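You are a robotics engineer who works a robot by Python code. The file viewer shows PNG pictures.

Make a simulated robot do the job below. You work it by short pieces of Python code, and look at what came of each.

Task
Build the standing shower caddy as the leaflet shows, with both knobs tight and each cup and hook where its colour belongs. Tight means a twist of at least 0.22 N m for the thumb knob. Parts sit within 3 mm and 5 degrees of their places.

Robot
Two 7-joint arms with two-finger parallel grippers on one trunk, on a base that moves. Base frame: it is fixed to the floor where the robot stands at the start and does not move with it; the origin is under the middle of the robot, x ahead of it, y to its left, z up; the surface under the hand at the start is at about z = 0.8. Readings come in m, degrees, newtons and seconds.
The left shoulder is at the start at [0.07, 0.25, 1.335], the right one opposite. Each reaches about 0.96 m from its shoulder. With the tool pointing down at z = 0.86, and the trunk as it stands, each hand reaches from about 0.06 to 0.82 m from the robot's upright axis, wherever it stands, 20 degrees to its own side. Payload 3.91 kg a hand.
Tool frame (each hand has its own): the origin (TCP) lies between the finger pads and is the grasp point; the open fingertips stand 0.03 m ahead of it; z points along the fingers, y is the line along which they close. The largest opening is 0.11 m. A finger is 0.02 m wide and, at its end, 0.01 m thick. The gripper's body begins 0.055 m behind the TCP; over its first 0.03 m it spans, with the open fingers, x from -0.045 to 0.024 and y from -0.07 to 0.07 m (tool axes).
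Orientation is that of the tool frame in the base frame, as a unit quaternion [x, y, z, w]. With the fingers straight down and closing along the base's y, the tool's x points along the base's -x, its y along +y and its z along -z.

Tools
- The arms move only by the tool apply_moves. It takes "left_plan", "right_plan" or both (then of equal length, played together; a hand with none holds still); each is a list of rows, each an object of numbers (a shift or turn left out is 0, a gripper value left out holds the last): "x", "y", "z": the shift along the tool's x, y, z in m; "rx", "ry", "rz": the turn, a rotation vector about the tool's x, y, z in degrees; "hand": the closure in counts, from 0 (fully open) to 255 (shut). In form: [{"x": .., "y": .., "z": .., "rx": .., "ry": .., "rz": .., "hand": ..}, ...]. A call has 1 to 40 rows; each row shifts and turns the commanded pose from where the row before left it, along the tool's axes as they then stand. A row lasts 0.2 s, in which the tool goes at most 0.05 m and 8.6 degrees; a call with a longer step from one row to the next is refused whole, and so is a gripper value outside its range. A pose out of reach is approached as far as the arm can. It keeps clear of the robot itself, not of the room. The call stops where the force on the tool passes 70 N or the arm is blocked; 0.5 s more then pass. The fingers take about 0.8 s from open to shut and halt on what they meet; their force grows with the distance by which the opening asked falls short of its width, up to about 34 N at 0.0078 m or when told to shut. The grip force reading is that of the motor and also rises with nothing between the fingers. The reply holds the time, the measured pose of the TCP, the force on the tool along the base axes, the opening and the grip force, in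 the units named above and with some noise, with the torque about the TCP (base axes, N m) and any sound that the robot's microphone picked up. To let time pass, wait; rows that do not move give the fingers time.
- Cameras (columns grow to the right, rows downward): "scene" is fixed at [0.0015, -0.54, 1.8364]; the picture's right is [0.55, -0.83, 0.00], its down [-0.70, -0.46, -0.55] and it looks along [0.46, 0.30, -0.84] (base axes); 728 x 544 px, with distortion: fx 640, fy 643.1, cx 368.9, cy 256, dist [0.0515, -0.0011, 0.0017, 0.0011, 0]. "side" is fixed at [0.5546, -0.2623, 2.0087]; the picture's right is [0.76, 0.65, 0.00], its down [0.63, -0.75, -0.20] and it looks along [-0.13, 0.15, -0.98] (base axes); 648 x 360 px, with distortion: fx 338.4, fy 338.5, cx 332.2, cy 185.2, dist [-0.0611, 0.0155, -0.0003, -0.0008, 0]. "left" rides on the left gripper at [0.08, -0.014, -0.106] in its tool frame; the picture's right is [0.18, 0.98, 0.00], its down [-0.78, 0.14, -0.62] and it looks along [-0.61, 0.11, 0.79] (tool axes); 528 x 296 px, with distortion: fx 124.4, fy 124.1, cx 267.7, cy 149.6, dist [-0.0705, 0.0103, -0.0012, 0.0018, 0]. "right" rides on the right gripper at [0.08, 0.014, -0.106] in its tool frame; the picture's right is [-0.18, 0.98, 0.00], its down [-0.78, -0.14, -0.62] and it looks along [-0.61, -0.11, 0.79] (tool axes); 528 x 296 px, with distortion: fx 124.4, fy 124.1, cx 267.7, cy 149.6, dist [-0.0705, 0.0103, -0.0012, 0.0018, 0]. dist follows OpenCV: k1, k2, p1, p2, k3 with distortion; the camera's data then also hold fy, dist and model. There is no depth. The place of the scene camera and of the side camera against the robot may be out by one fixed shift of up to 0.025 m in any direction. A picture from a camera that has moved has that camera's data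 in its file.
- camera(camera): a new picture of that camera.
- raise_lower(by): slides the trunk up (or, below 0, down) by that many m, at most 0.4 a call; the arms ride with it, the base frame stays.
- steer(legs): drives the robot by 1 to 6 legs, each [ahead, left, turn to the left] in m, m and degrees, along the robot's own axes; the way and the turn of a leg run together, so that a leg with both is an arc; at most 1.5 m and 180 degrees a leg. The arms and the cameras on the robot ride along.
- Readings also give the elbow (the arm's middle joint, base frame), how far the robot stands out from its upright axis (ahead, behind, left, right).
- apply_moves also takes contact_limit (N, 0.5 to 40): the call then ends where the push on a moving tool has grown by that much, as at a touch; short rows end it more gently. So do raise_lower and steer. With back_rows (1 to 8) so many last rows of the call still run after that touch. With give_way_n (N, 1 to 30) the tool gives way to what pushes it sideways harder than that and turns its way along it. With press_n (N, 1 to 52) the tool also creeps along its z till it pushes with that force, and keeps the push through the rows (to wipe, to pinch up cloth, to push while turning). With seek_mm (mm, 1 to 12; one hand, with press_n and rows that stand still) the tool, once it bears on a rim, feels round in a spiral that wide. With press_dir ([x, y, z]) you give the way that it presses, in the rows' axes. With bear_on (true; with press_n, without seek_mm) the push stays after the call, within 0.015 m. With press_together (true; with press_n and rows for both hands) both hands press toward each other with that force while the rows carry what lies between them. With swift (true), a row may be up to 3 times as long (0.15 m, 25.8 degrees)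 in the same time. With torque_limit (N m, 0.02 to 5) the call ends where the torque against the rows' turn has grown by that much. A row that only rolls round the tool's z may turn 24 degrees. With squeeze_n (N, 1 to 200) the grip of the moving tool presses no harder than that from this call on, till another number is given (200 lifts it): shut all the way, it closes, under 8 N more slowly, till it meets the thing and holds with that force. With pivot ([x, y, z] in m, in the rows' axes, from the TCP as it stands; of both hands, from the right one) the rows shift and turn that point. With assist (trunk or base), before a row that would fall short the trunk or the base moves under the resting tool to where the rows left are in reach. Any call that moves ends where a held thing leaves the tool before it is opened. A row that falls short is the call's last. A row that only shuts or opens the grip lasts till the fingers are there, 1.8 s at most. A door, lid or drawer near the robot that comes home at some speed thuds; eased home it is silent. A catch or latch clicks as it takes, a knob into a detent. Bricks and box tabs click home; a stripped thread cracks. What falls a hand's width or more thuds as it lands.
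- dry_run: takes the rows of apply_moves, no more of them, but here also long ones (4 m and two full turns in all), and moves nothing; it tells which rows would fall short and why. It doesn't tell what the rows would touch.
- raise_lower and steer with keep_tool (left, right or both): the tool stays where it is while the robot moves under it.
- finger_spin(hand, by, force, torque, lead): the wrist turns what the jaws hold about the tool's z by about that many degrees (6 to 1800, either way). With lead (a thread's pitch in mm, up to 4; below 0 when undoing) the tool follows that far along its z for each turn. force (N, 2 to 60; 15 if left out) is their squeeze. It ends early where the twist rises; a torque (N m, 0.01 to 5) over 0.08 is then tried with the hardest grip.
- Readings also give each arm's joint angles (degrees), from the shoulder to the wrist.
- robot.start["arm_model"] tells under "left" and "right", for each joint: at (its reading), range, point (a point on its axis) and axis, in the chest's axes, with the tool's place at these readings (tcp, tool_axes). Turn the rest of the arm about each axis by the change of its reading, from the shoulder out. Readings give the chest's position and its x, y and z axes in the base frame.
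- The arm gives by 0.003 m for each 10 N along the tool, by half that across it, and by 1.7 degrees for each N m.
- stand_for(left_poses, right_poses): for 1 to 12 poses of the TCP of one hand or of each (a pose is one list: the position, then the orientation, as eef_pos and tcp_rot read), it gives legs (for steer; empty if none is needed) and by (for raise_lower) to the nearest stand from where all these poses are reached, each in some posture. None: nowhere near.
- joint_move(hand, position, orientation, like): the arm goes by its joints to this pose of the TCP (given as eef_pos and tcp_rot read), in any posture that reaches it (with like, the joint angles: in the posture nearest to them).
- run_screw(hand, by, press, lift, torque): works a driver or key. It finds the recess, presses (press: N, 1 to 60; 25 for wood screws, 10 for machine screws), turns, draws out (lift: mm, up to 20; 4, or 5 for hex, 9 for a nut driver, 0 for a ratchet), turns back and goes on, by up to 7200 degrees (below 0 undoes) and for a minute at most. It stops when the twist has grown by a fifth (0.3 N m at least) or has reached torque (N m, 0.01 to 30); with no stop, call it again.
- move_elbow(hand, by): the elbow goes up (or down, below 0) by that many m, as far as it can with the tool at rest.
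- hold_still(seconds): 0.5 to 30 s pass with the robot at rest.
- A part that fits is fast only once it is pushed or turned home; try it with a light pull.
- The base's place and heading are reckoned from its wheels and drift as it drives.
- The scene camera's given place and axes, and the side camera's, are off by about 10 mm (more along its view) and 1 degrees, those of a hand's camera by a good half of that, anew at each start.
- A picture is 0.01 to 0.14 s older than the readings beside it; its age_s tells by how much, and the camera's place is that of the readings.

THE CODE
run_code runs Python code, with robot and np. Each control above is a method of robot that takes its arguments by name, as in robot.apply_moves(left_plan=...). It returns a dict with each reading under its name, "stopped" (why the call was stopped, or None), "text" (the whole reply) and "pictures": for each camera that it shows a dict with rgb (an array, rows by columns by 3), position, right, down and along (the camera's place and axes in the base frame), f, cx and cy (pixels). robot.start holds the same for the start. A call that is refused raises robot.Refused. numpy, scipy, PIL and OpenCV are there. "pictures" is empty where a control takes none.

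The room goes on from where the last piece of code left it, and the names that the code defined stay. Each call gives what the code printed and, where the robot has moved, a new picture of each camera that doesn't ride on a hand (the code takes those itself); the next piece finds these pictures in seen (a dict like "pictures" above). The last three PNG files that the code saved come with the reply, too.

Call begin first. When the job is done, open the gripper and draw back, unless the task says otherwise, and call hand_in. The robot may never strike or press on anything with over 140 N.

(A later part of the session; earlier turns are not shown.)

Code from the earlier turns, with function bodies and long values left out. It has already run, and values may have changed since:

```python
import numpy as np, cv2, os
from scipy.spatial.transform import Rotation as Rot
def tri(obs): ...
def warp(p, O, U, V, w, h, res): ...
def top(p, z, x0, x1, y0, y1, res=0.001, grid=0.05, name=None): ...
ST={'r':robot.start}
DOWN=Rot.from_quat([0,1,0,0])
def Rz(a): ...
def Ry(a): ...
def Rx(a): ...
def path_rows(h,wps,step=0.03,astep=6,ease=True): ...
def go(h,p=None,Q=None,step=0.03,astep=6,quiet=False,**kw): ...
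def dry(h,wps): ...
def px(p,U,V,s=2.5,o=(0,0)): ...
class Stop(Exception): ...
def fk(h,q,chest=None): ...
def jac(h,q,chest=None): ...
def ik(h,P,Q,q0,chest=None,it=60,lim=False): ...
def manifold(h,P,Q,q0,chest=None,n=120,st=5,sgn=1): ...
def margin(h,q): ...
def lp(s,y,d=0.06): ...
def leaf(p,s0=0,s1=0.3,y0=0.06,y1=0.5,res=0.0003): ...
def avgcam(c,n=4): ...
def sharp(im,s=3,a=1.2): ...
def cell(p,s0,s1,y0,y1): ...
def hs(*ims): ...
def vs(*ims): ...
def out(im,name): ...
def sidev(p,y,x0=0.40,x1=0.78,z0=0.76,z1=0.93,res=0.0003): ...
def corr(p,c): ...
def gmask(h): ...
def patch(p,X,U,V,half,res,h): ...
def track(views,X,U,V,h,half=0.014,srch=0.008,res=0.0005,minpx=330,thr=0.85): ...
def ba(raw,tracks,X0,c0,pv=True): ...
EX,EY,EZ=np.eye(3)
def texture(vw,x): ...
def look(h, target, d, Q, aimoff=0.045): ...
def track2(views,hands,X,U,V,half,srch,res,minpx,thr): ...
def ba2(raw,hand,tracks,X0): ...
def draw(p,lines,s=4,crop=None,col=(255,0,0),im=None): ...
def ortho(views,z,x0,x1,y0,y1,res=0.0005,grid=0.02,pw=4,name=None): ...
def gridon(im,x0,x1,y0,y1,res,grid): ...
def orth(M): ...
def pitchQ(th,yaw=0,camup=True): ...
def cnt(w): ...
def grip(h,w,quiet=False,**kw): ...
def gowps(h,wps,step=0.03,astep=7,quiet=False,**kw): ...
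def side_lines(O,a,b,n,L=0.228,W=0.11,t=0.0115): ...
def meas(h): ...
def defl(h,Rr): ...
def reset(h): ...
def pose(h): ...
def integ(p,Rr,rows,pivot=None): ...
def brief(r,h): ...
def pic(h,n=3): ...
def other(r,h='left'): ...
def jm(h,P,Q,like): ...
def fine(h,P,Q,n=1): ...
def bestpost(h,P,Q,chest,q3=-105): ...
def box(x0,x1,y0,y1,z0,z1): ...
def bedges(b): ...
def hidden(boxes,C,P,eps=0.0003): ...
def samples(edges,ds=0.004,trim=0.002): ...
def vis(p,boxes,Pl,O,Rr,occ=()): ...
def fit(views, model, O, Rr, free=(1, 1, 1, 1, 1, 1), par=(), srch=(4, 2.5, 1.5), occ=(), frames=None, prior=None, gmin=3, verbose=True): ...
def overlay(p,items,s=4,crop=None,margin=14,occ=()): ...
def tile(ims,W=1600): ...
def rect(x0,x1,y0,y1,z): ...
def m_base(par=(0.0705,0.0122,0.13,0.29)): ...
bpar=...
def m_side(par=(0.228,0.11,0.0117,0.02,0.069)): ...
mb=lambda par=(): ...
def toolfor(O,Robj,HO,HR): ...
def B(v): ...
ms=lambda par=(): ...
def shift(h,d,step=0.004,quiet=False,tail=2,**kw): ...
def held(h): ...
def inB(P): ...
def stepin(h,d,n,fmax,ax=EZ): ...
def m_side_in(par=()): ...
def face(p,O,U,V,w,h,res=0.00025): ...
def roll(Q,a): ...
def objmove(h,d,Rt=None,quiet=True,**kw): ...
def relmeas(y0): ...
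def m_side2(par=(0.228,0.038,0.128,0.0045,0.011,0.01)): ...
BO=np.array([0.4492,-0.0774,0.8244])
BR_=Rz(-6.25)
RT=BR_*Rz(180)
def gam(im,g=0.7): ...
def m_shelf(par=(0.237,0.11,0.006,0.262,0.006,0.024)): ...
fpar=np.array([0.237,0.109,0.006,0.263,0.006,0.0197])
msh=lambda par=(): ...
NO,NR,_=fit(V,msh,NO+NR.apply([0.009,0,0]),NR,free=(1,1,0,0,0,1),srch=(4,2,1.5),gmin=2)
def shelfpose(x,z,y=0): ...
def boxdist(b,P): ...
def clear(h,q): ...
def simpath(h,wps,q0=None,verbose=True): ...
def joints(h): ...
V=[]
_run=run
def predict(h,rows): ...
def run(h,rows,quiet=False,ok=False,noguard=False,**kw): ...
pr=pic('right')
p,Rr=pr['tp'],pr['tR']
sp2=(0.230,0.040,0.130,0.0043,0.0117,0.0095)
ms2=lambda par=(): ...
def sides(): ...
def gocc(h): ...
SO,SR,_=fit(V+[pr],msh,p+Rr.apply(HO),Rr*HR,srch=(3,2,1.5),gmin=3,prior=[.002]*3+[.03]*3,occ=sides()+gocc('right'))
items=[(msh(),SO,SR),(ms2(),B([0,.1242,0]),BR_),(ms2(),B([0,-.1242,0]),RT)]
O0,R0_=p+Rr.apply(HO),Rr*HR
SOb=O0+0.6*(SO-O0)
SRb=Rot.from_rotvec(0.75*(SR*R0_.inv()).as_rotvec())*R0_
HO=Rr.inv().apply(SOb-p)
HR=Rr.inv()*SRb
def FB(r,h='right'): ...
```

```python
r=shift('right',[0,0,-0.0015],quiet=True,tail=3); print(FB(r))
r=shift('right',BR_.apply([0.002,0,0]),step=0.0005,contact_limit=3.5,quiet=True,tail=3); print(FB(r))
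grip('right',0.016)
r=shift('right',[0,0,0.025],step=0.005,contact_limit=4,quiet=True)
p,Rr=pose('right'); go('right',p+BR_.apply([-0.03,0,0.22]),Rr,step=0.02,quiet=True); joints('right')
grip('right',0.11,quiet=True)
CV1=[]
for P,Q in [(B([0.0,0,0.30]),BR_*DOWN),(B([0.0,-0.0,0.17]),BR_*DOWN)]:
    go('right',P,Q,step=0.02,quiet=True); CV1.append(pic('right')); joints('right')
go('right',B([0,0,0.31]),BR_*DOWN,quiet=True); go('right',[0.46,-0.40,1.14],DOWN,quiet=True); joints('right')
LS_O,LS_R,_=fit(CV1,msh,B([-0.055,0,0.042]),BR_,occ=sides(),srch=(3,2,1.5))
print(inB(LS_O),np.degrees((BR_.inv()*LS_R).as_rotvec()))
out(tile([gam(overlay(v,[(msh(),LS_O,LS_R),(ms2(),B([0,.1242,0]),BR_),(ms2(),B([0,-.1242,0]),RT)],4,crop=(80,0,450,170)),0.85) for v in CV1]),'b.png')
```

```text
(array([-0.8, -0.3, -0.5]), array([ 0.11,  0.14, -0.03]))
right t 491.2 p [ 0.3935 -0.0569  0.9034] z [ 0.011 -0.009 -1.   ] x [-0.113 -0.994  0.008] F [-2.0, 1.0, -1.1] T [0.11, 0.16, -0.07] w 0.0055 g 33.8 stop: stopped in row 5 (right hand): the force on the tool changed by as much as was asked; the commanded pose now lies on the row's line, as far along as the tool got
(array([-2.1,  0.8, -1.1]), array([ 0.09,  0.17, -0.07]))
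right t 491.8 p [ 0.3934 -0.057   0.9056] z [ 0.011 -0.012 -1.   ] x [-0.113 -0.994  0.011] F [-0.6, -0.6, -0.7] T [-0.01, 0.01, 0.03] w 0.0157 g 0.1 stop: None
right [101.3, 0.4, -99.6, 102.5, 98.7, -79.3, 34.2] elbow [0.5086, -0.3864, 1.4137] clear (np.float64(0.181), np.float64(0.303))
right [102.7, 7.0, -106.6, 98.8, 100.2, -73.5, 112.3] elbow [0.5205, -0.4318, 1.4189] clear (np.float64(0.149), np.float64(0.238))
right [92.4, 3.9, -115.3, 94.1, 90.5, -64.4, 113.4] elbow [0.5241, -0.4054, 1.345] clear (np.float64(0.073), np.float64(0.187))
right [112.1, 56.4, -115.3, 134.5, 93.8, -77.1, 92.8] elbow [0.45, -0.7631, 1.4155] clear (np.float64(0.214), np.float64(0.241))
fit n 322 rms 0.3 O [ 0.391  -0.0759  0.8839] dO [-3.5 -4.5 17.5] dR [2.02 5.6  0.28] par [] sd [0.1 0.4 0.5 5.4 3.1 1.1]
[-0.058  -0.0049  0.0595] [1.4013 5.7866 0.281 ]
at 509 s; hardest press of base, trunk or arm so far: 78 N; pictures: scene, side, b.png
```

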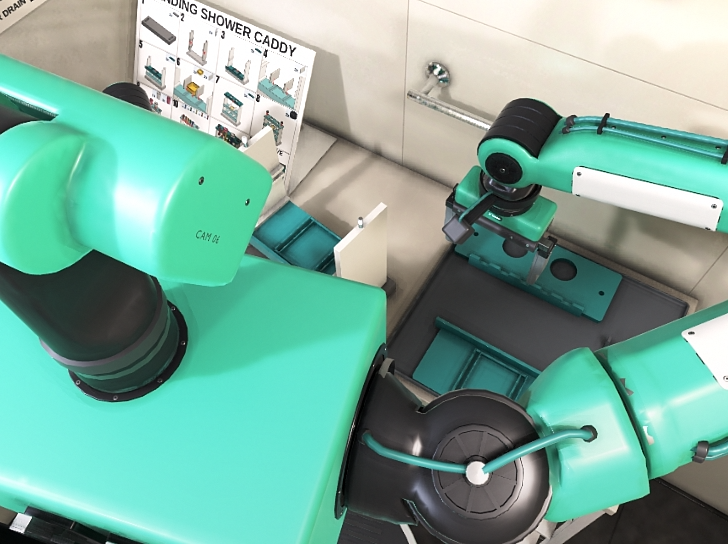

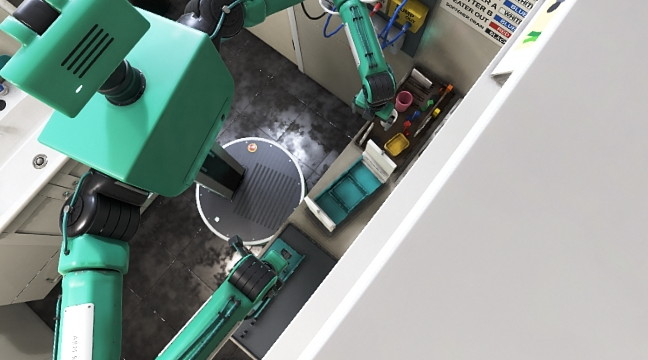

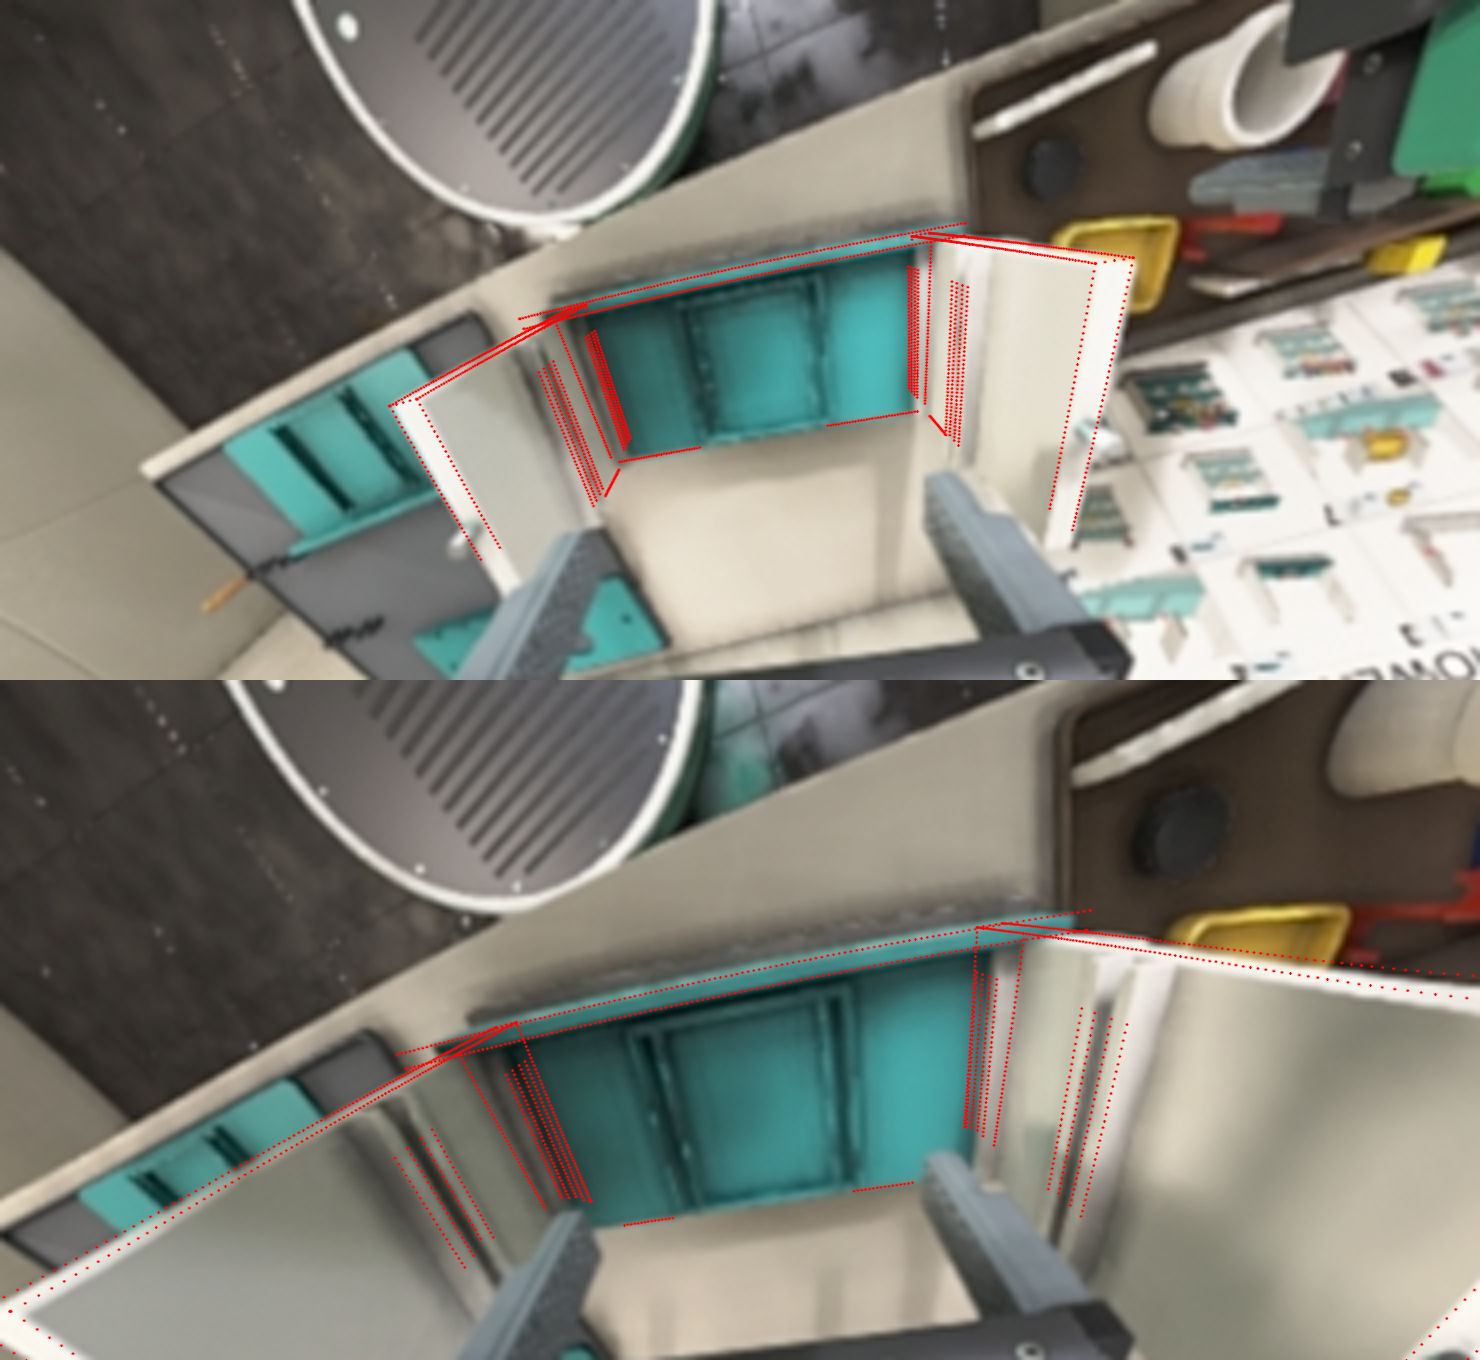

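```python
go('left',[0.42,0.21,1.02],Rz(-20)*DOWN,quiet=True); joints('left')
other(robot.steer(legs=[[0.007,-0.029,0]]))
other(robot.move_elbow(hand='left',by=0.08))
TV=[]
for P,Q in [([0.47,0.17,0.97],DOWN),([0.54,0.18,0.97],DOWN),([0.47,0.28,0.97],DOWN),([0.53,0.30,0.97],DOWN),([0.44,0.39,0.97],DOWN),([0.49,0.37,0.98],Ry(15)*DOWN),([0.44,0.25,0.97],Rz(-70)*DOWN),([0.42,0.30,0.97],Rz(60)*DOWN)]:
    go('left',P,Q,quiet=True); TV.append(pic('left')); joints('left')
out(vs(*[top(v,0.866,0.33,0.57,0.05,0.52,0.0004,0.02) for v in (TV[0],TV[3])]),'a.png')
out(tile([draw(v,[],2.5,(60,0,380,170)) for v in TV]),'b.png')
```

```text
left [49.3, 56.9, -54.4, 103.3, 69.4, -94.3, 1.4] elbow [0.0673, 0.3234, 1.1921] clear (np.float64(0.119), None)
left t 512.7 p [0.4371 0.1825 1.022 ] z [ 0.004  0.001 -1.   ] x [-0.939  0.343 -0.004] F [-0.6, -0.2, 0.0] T [-0.01, 0.01, -0.01] w 0.1101 g 0.1 stop: None
[0.016, -0.326, 17.2] [0.0176, -0.3256, 1.3356] [0.611, 0.29, 0.661, 0.651]
left [49.2, 56.9, -54.5, 103.4, 69.4, -94.2, 1.3] elbow [0.0822, 0.2994, 1.191] clear (np.float64(0.095), None)
right [112.1, 56.4, -115.4, 134.6, 93.8, -77.1, 92.9] elbow [0.4653, -0.7856, 1.4152] clear (np.float64(0.233), np.float64(0.229))
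left t 514.1 p [0.4373 0.183  1.0221] z [ 0.002  0.002 -1.   ] x [-0.939  0.343 -0.002] F [-0.1, 1.0, -0.3] T [-0.02, 0.01, -0.01] w 0.1101 g 0.1 stop: None
[0.0159, -0.3258, 17.3] [0.0185, -0.3253, 1.334] [0.612, 0.29, 0.667, 0.65]
left [72.0, 61.3, -84.8, 103.5, 78.9, -81.5, 5.0] elbow [0.091, 0.3137, 1.2717] clear (np.float64(0.095), None)
right [112.2, 56.4, -115.3, 134.6, 93.9, -77.2, 92.9] elbow [0.4646, -0.785, 1.4173] clear (np.float64(0.233), np.float64(0.228))
left [67.6, 54.6, -84.7, 95.8, 75.5, -78.4, 24.5] elbow [0.1308, 0.3004, 1.2432] clear (np.float64(0.069), None)
left [69.6, 45.8, -84.0, 81.5, 77.1, -79.2, 18.4] elbow [0.1849, 0.2758, 1.2383] clear (np.float64(0.085), None)
left [68.6, 58.4, -84.2, 83.7, 80.0, -76.3, 8.1] elbow [0.1056, 0.3115, 1.2536] clear (np.float64(0.176), None)
left [70.1, 49.3, -82.5, 67.8, 81.0, -78.1, 1.3] elbow [0.167, 0.2877, 1.2408] clear (np.float64(0.204), None)
left [67.8, 62.1, -82.1, 71.5, 83.7, -75.1, -8.1] elbow [0.0829, 0.3171, 1.2579] clear (np.float64(0.282), None)
left [73.3, 46.4, -85.0, 52.7, 82.3, -92.1, -11.0] elbow [0.1867, 0.2803, 1.2492] clear (np.float64(0.246), None)
left [68.1, 61.7, -85.8, 92.3, 78.9, -75.3, -55.7] elbow [0.088, 0.3187, 1.2593] clear (np.float64(0.144), None)
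left [65.5, 65.5, -81.6, 89.4, 80.0, -75.9, 66.9] elbow [0.06, 0.3222, 1.2597] clear (np.float64(0.192), None)
at 533 s; hardest press of base, trunk or arm so far: 78 N; pictures: scene, side, a.png, b.png
```

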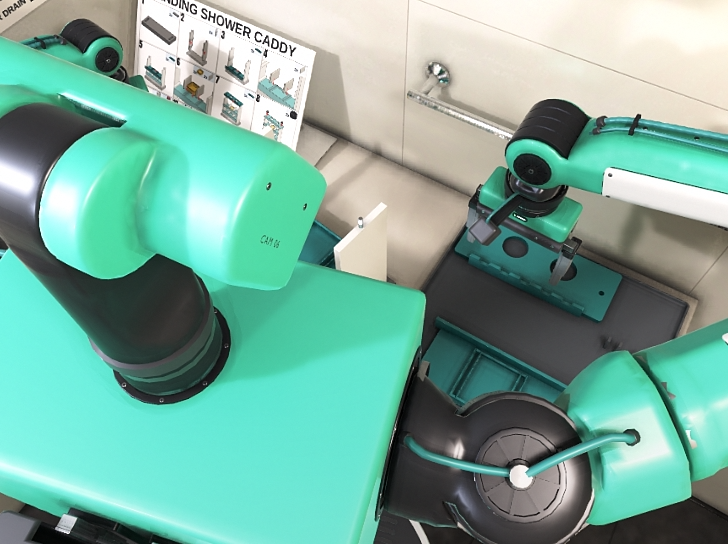

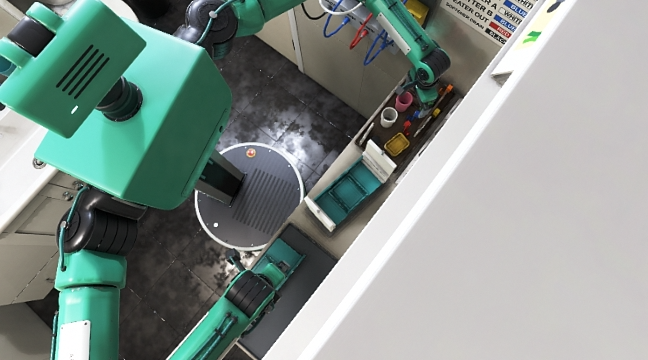

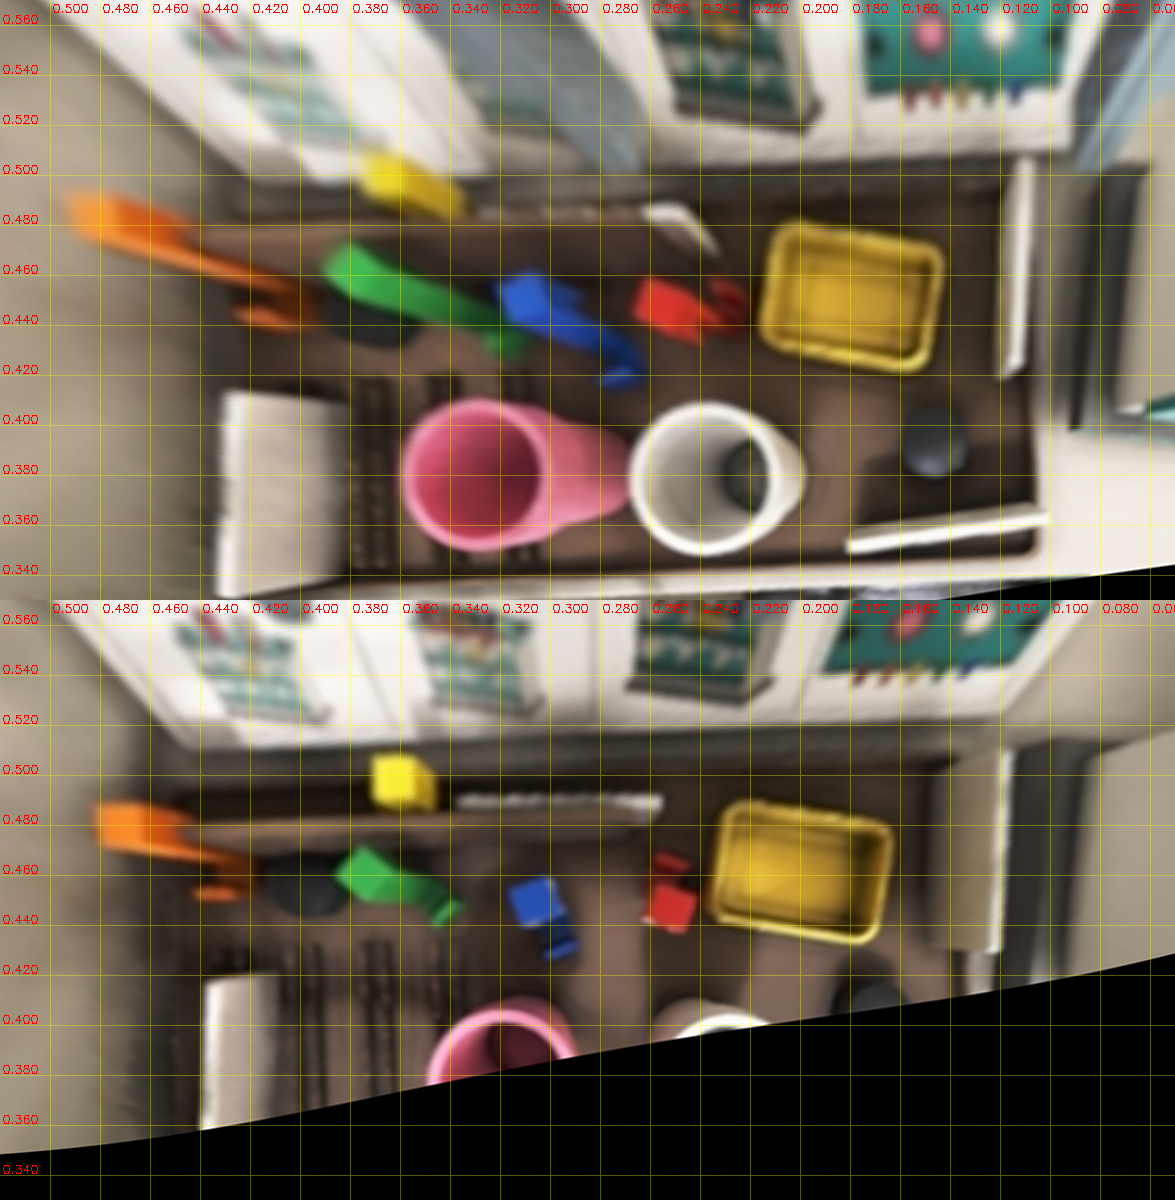

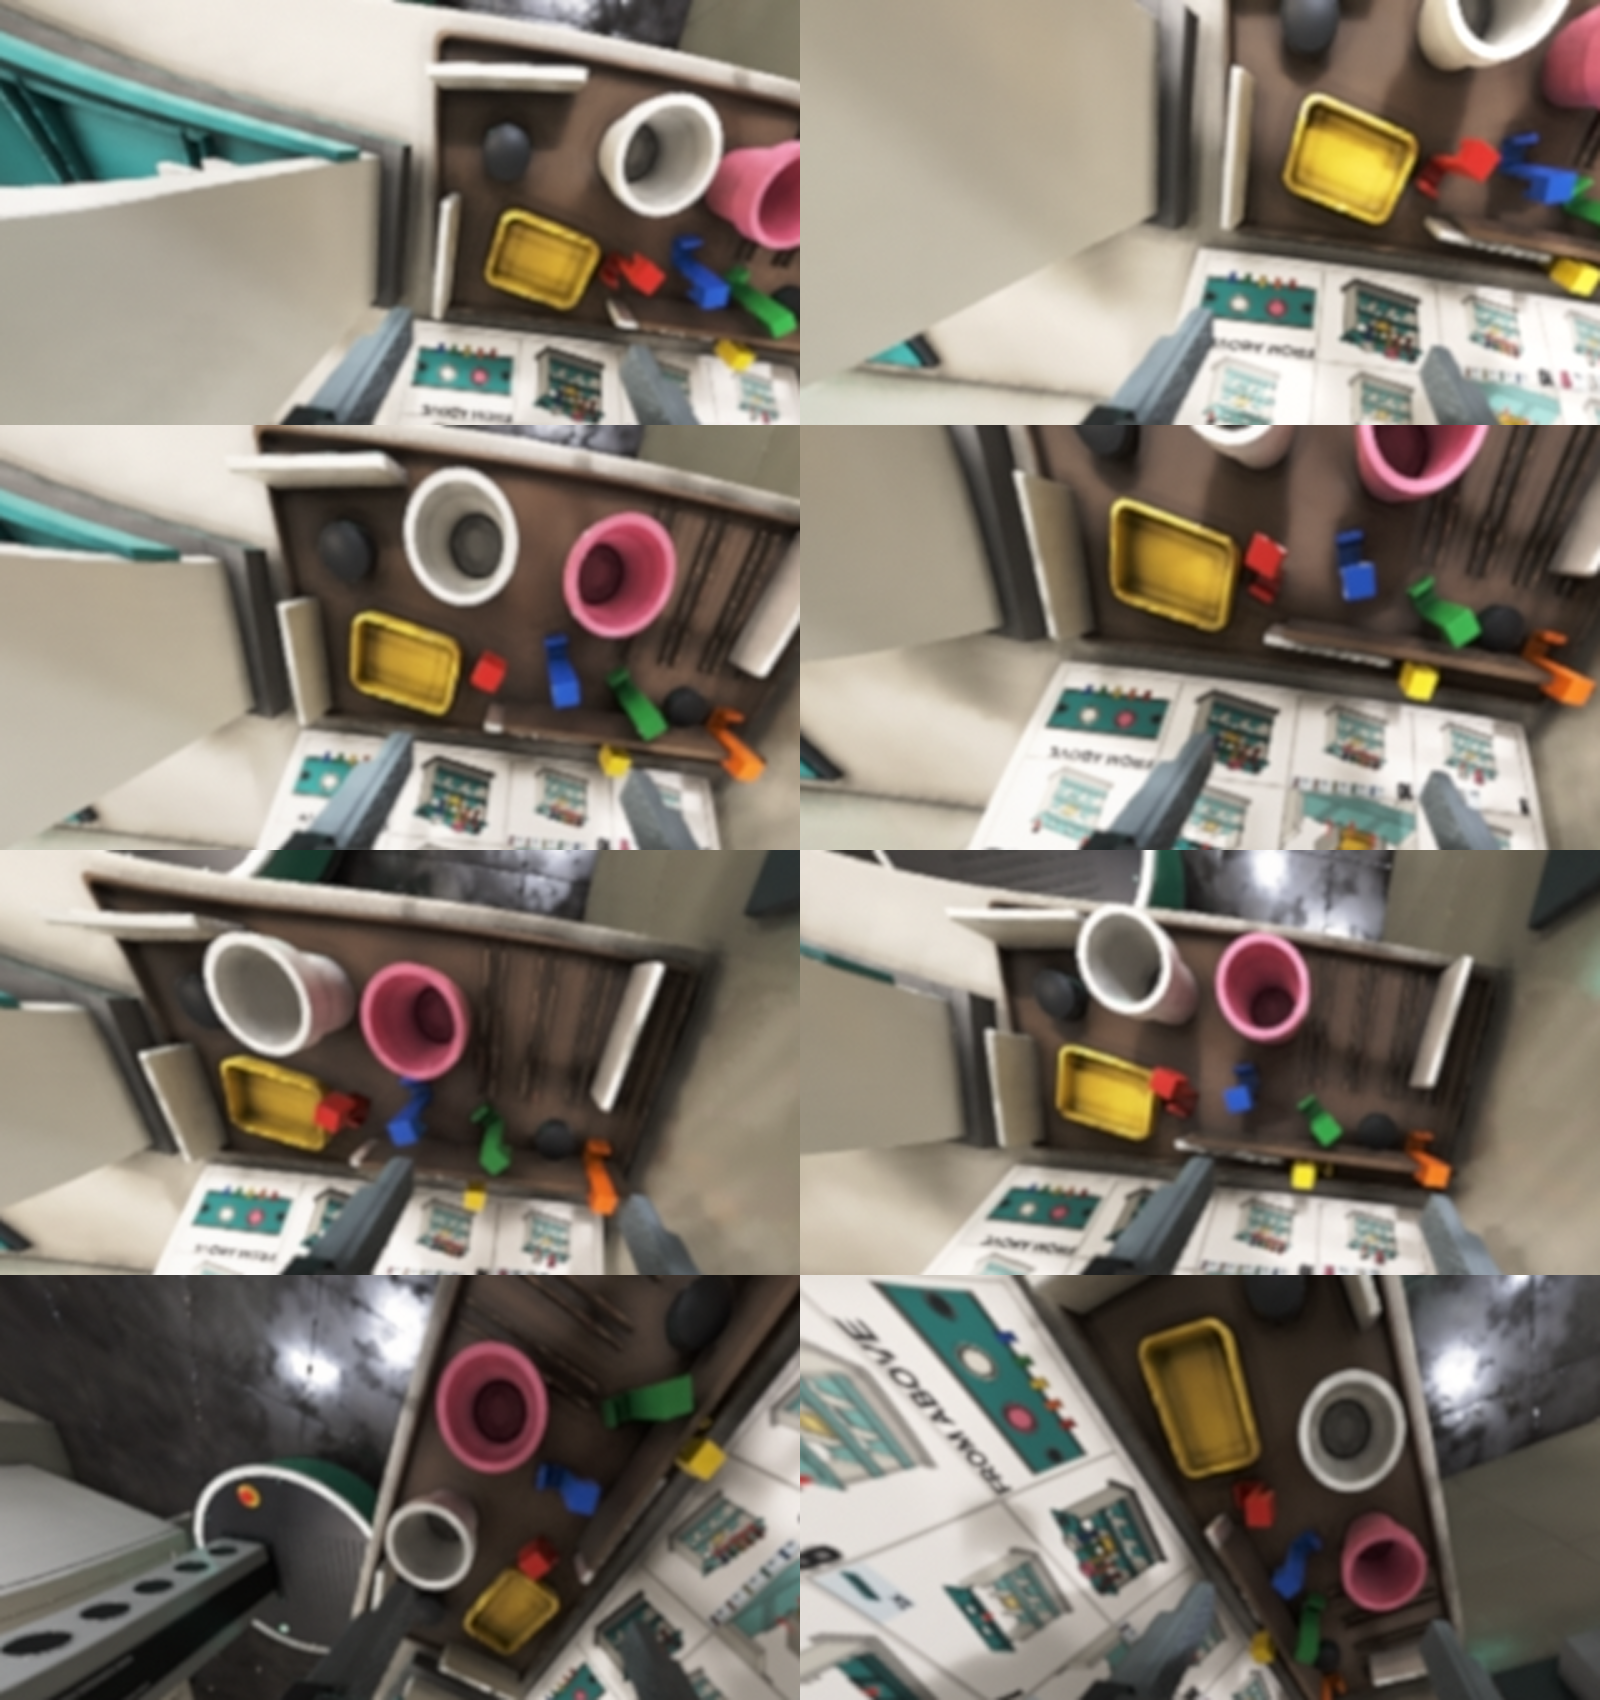

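```python
def m_div(par=(0.088,0.005,0.05)):
    L,t,h=par; b=box(-L/2,L/2,-t/2,t/2,-h,0); return [b],bedges(b)
def tr(pts,s=2.5,o=(60,0)):
    X,e=tri([px(TV[i],U-(800 if i%2 else 0),V-425*(i//2),s,o) for i,U,V in pts]); print(X,e); return X
a1_=tr([(0,430,70),(2,228,463),(4,48,917),(5,948,912)]); a2_=tr([(0,586,74),(2,388,461),(4,195,919)])
b1_=tr([(0,440,316),(1,1225,226),(2,301,722),(3,1052,637)]); b2_=tr([(0,445,200),(1,1236,68),(2,281,603),(3,1020,472)])
d1_=tr([(4,656,964),(5,1466,958)]); d2_=tr([(4,607,1108),(5,1430,1085),(2,762,673)])
c1_=tr([(3,1266,640),(5,1178,1143),(2,487,725),(0,622,323)]); c2_=tr([(3,1390,663),(5,1280,1161)])
DIV={}
for k,(u,v) in dict(a=(a1_,a2_),b=(b1_,b2_),c=(c1_,c2_),d=(d1_,d2_)).items():
    d=v-u; O_,R_,pp=fit(TV,m_div,(u+v)/2,Rz(np.degrees(np.arctan2(d[1],d[0]))),free=(1,1,1,0,0,1),par=(0.088,0.005,0.05),srch=(2.5,1.5,1.2),gmin=5); DIV[k]=(O_,R_,pp); print(k,np.degrees(R_.as_rotvec()))
out(tile([overlay(v,[(m_div(d[2]),d[0],d[1]) for d in DIV.values()],4,crop=(60,0,380,170)) for v in (TV[2],TV[5])]),'b.png')
```

```text
[0.3616 0.0978 0.8477] [[0.0, 0.5], [0.6, 0.0], [-2.9, -1.9], [0.7, 0.9]]
[0.3488 0.1839 0.8474] [[0.3, 0.6], [-1.0, -0.6], [0.6, -0.0]]
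[0.5121 0.109  0.8549] [[-0.7, 0.6], [0.3, -0.7], [0.2, 0.3], [0.4, -0.5]]
[0.428  0.11   0.8473] [[0.2, 0.8], [-0.9, -1.2], [0.3, -0.1], [0.4, 0.1]]
[0.3287 0.4489 0.8479] [[0.2, 0.1], [-0.2, -0.0]]
[0.4146 0.4476 0.8491] [[-0.1, -0.3], [0.1, -0.1], [-0.1, 0.4]]
[0.492  0.2563 0.851 ] [[1.0, -0.6], [-0.6, 0.2], [0.1, 0.3], [-0.4, -0.1]]
[0.4927 0.3409 0.8504] [[-0.0, 0.2], [0.0, -0.1]]
fit n 337 rms 0.29 O [0.3556 0.1396 0.8503] dO [ 0.4 -1.2  2.8] dR [ 0.    0.   -0.61] par [0.0897 0.0053 0.047 ] sd [0.1 0.2 0.3 0.  0.  1.2 0.5 0.1 0.5]
a [ 0.      0.     97.8449]
fit n 616 rms 0.27 O [0.4717 0.1084 0.85  ] dO [ 1.6 -1.1 -1.1] dR [ 0.    0.   -2.12] par [0.089  0.0064 0.0419] sd [0.1 0.1 0.1 0.  0.  1.6 0.2 0.1 0.2]
b [  0.      0.    177.185]
fit n 466 rms 0.27 O [0.4933 0.2978 0.8492] dO [ 1.  -0.8 -1.5] dR [0.   0.   0.48] par [0.0878 0.0058 0.0426] sd [0.1 0.2 0.3 0.  0.  1.7 0.4 0.1 0.6]
c [ 0.      0.     89.9846]
fit n 524 rms 0.25 O [0.3717 0.448  0.8502] dO [ 0.1 -0.3  1.7] dR [ 0.    0.   -1.96] par [0.0886 0.0069 0.0418] sd [0.1 0.1 0.1 0.  0.  1.6 0.1 0.1 0.2]
d [ 0.      0.     -2.8552]
at 533 s; hardest press of base, trunk or arm so far: 78 N; pictures: b.png
```

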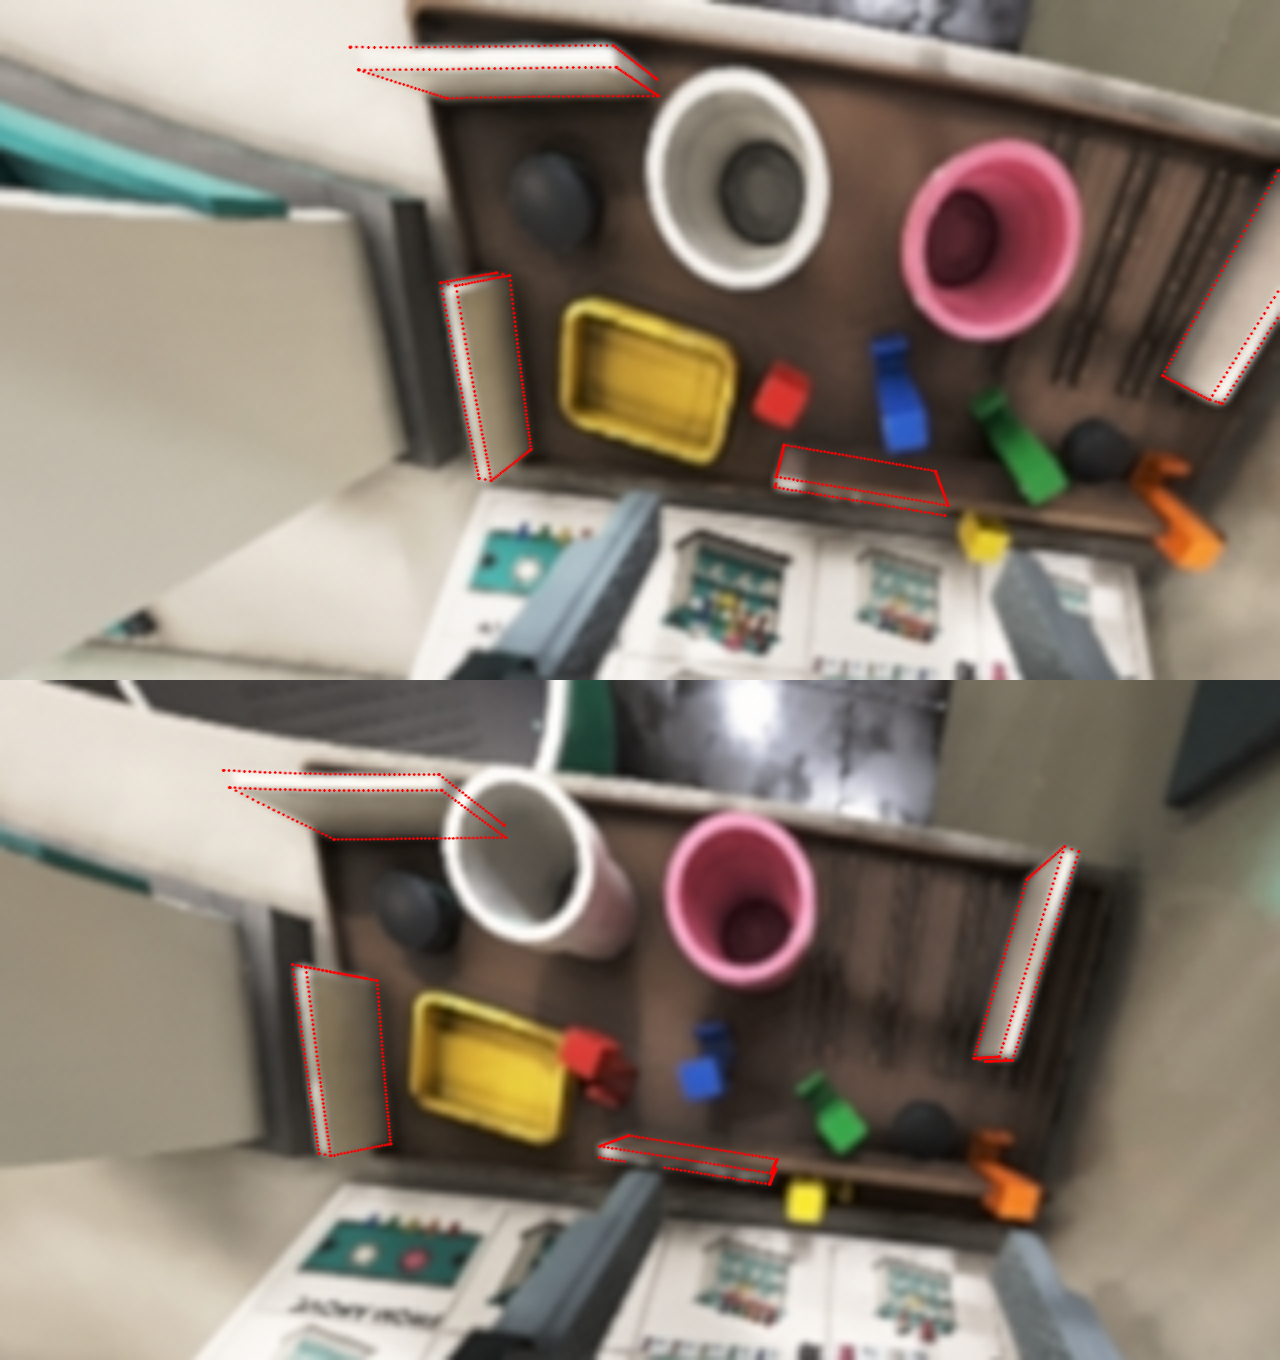

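```python
go('left',[0.44,0.22,1.0],DOWN,quiet=True)
go('right',[0.48,-0.45,1.0],DOWN,quiet=True)
GV=[]
for P,Q in [([0.48,-0.432,0.875],DOWN),([0.48,-0.515,0.875],DOWN),([0.465,-0.47,0.87],Ry(20)*DOWN),([0.42,-0.40,0.875],Rz(90)*DOWN)]:
    go('right',P,Q,quiet=True); GV.append(pic('right'))
go('right',[0.46,-0.45,1.0],Rz(45)*DOWN,quiet=True)
NO,NR,_=fit(GV,msh,NO,NR,free=(1,1,1,0,0,1),srch=(3,2,1.5),gmin=2)
def local(p,O,Rr,z,x0,x1,y0,y1,res=0.0002,grid=0.01,g=0.7,sh=0):
    im=warp(p,O+Rr.apply([x1,y1,z]),Rr.apply(-EY),Rr.apply(-EX),y1-y0,x1-x0,res)
    if sh: im=sharp(im,sh,1.0)
    return gridon(gam(im,g),x0,x1,y0,y1,res,grid)
out(tile([local(v,NO,NR,0.008,-0.015,0.12,-0.065,0.065,0.00017,sh=6) for v in GV]),'a.png')
for v in GV: print(NR.inv().apply(v['position']-NO))
```

```text
fit n 709 rms 0.31 O [ 0.4764 -0.4598  0.8137] dO [0.2 0.1 0.3] dR [ 0.    0.   -0.03] par [] sd [0.  0.1 0.1 0.  0.  0.4]
[ 0.0761 -0.0464  0.1749]
[0.0807 0.0347 0.1738]
[ 0.0495 -0.0053  0.1916]
[0.0748 0.019  0.1757]
at 550 s; hardest press of base, trunk or arm so far: 78 N; pictures: scene, side, a.png
```

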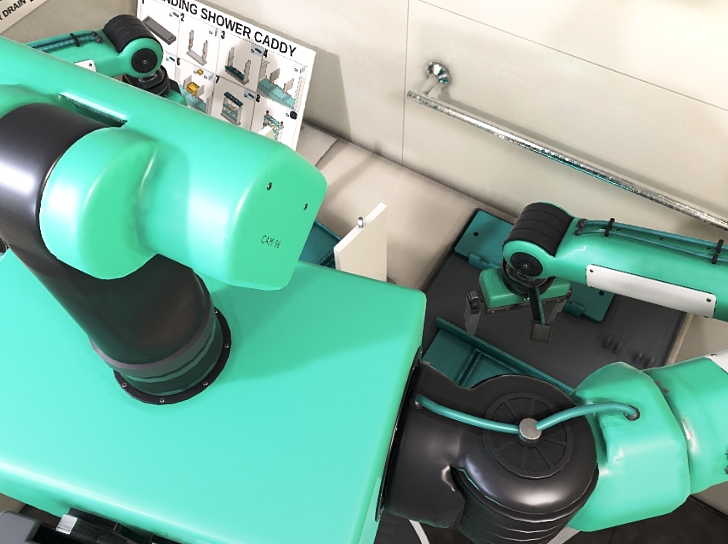

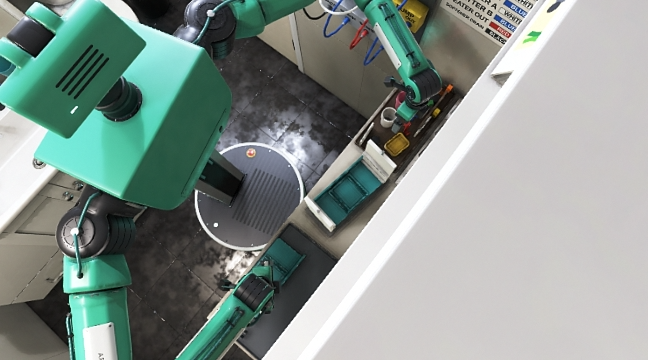

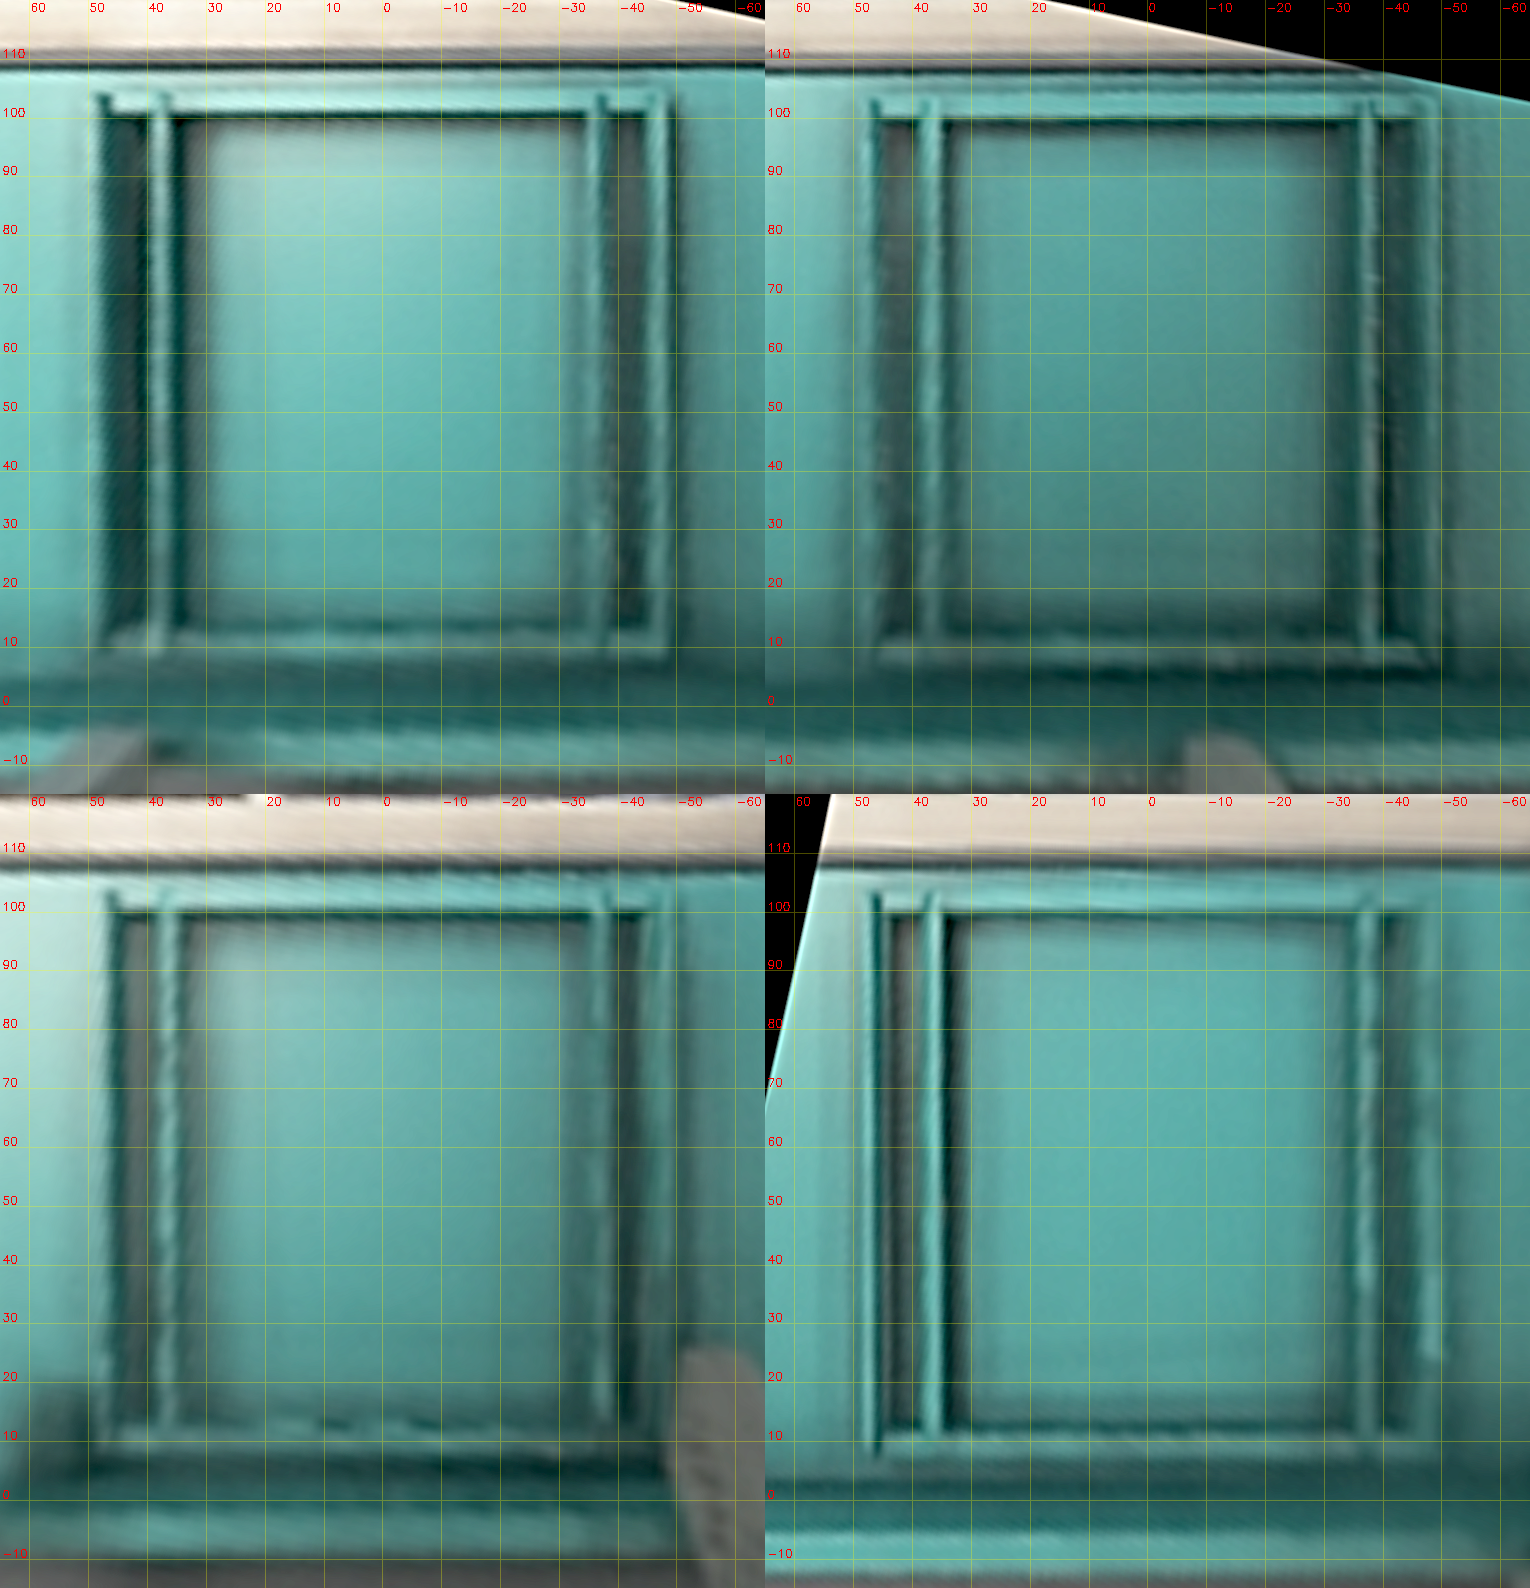

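```python
SHZ=[0.0417,0.1317]   # top of each shelf plate over the base top
def mirror_side(s):
    bx,E=ms2(); T=lambda v:np.array([v[0],(v[1]+0.1245)*s,v[2]])
    return [box(b[0,0],b[1,0],(b[0,1]+0.1245)*s,(b[1,1]+0.1245)*s,b[0,2],b[1,2]) for b in bx],[(T(a),T(b)) for a,b in E[:12] if max(a[2],b[2])>0.01]
def m_caddy(nsh=1,extra=()):
    bx,E=m_base(bpar); bx=list(bx); E=list(E[:4])
    for s in(1,-1): b,e=mirror_side(s); bx+=b;E+=e
    for z in SHZ[:nsh]:
        b,e=m_shelf(fpar); o=np.array([-0.055,0,z]); bx+=[x+o for x in b]; E+=[(u+o,v+o) for u,v in e[2:]]
    return bx+list(extra),E
def regcaddy(V,nsh,extra=(),occ=(),srch=(3,2,1.5),setit=True,free=(1,1,1,0,0,1)):
    global BO,BR_,RT
    O_,R_,_=fit(V,lambda par=():m_caddy(nsh,extra),BO,BR_,free=free,srch=srch,occ=occ)
    if setit: BO,BR_=O_,R_; RT=BR_*Rz(180)
    print('caddy',O_,np.degrees(R_.as_rotvec()[2]).round(2)); return O_,R_
go('right',[0.45,-0.45,1.05],DOWN,quiet=True)
gowps('left',[([0.44,0.18,1.13],DOWN),(B([0.0,0.0,0.30]),BR_*DOWN)],quiet=True)
V=[pic('left')]
for v in ([0.02,0.02,0.16],[0.0,-0.02,0.13],[-0.05,0.0,0.2]):
    go('left',B(v),BR_*DOWN,step=0.02,quiet=True); V.append(pic('left')); joints('left')
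regcaddy(V,1)
out(tile([gam(overlay(v,[(m_caddy(1),BO,BR_)],3,crop=(70,0,430,170)),0.85) for v in V[:2]]+[local(v,B([-0.055,0,SHZ[0]]),BR_,0.008,-0.015,0.12,-0.065,0.065,0.00025,sh=4) for v in V[1:3]],1100),'b.png')
```

```text
left [68.5, 35.2, -87.9, 107.4, 70.0, -85.3, 48.6] elbow [0.2406, 0.2346, 1.2142] clear (np.float64(0.055), np.float64(0.165))
left [66.2, 32.3, -91.0, 109.4, 66.2, -83.9, 54.4] elbow [0.2507, 0.2156, 1.1936] clear (np.float64(0.049), np.float64(0.188))
left [70.5, 40.2, -88.0, 122.3, 71.5, -88.9, 58.4] elbow [0.2209, 0.2545, 1.2276] clear (np.float64(0.093), np.float64(0.243))
fit n 1705 rms 0.33 O [ 0.45   -0.0764  0.8243] dO [ 0.8  1.  -0.1] dR [ 0.    0.   -0.18] par [] sd [0.  0.  0.  0.  0.  0.2]
caddy [ 0.45   -0.0764  0.8243] -6.43
at 562 s; hardest press of base, trunk or arm so far: 78 N; pictures: scene, side, b.png
```

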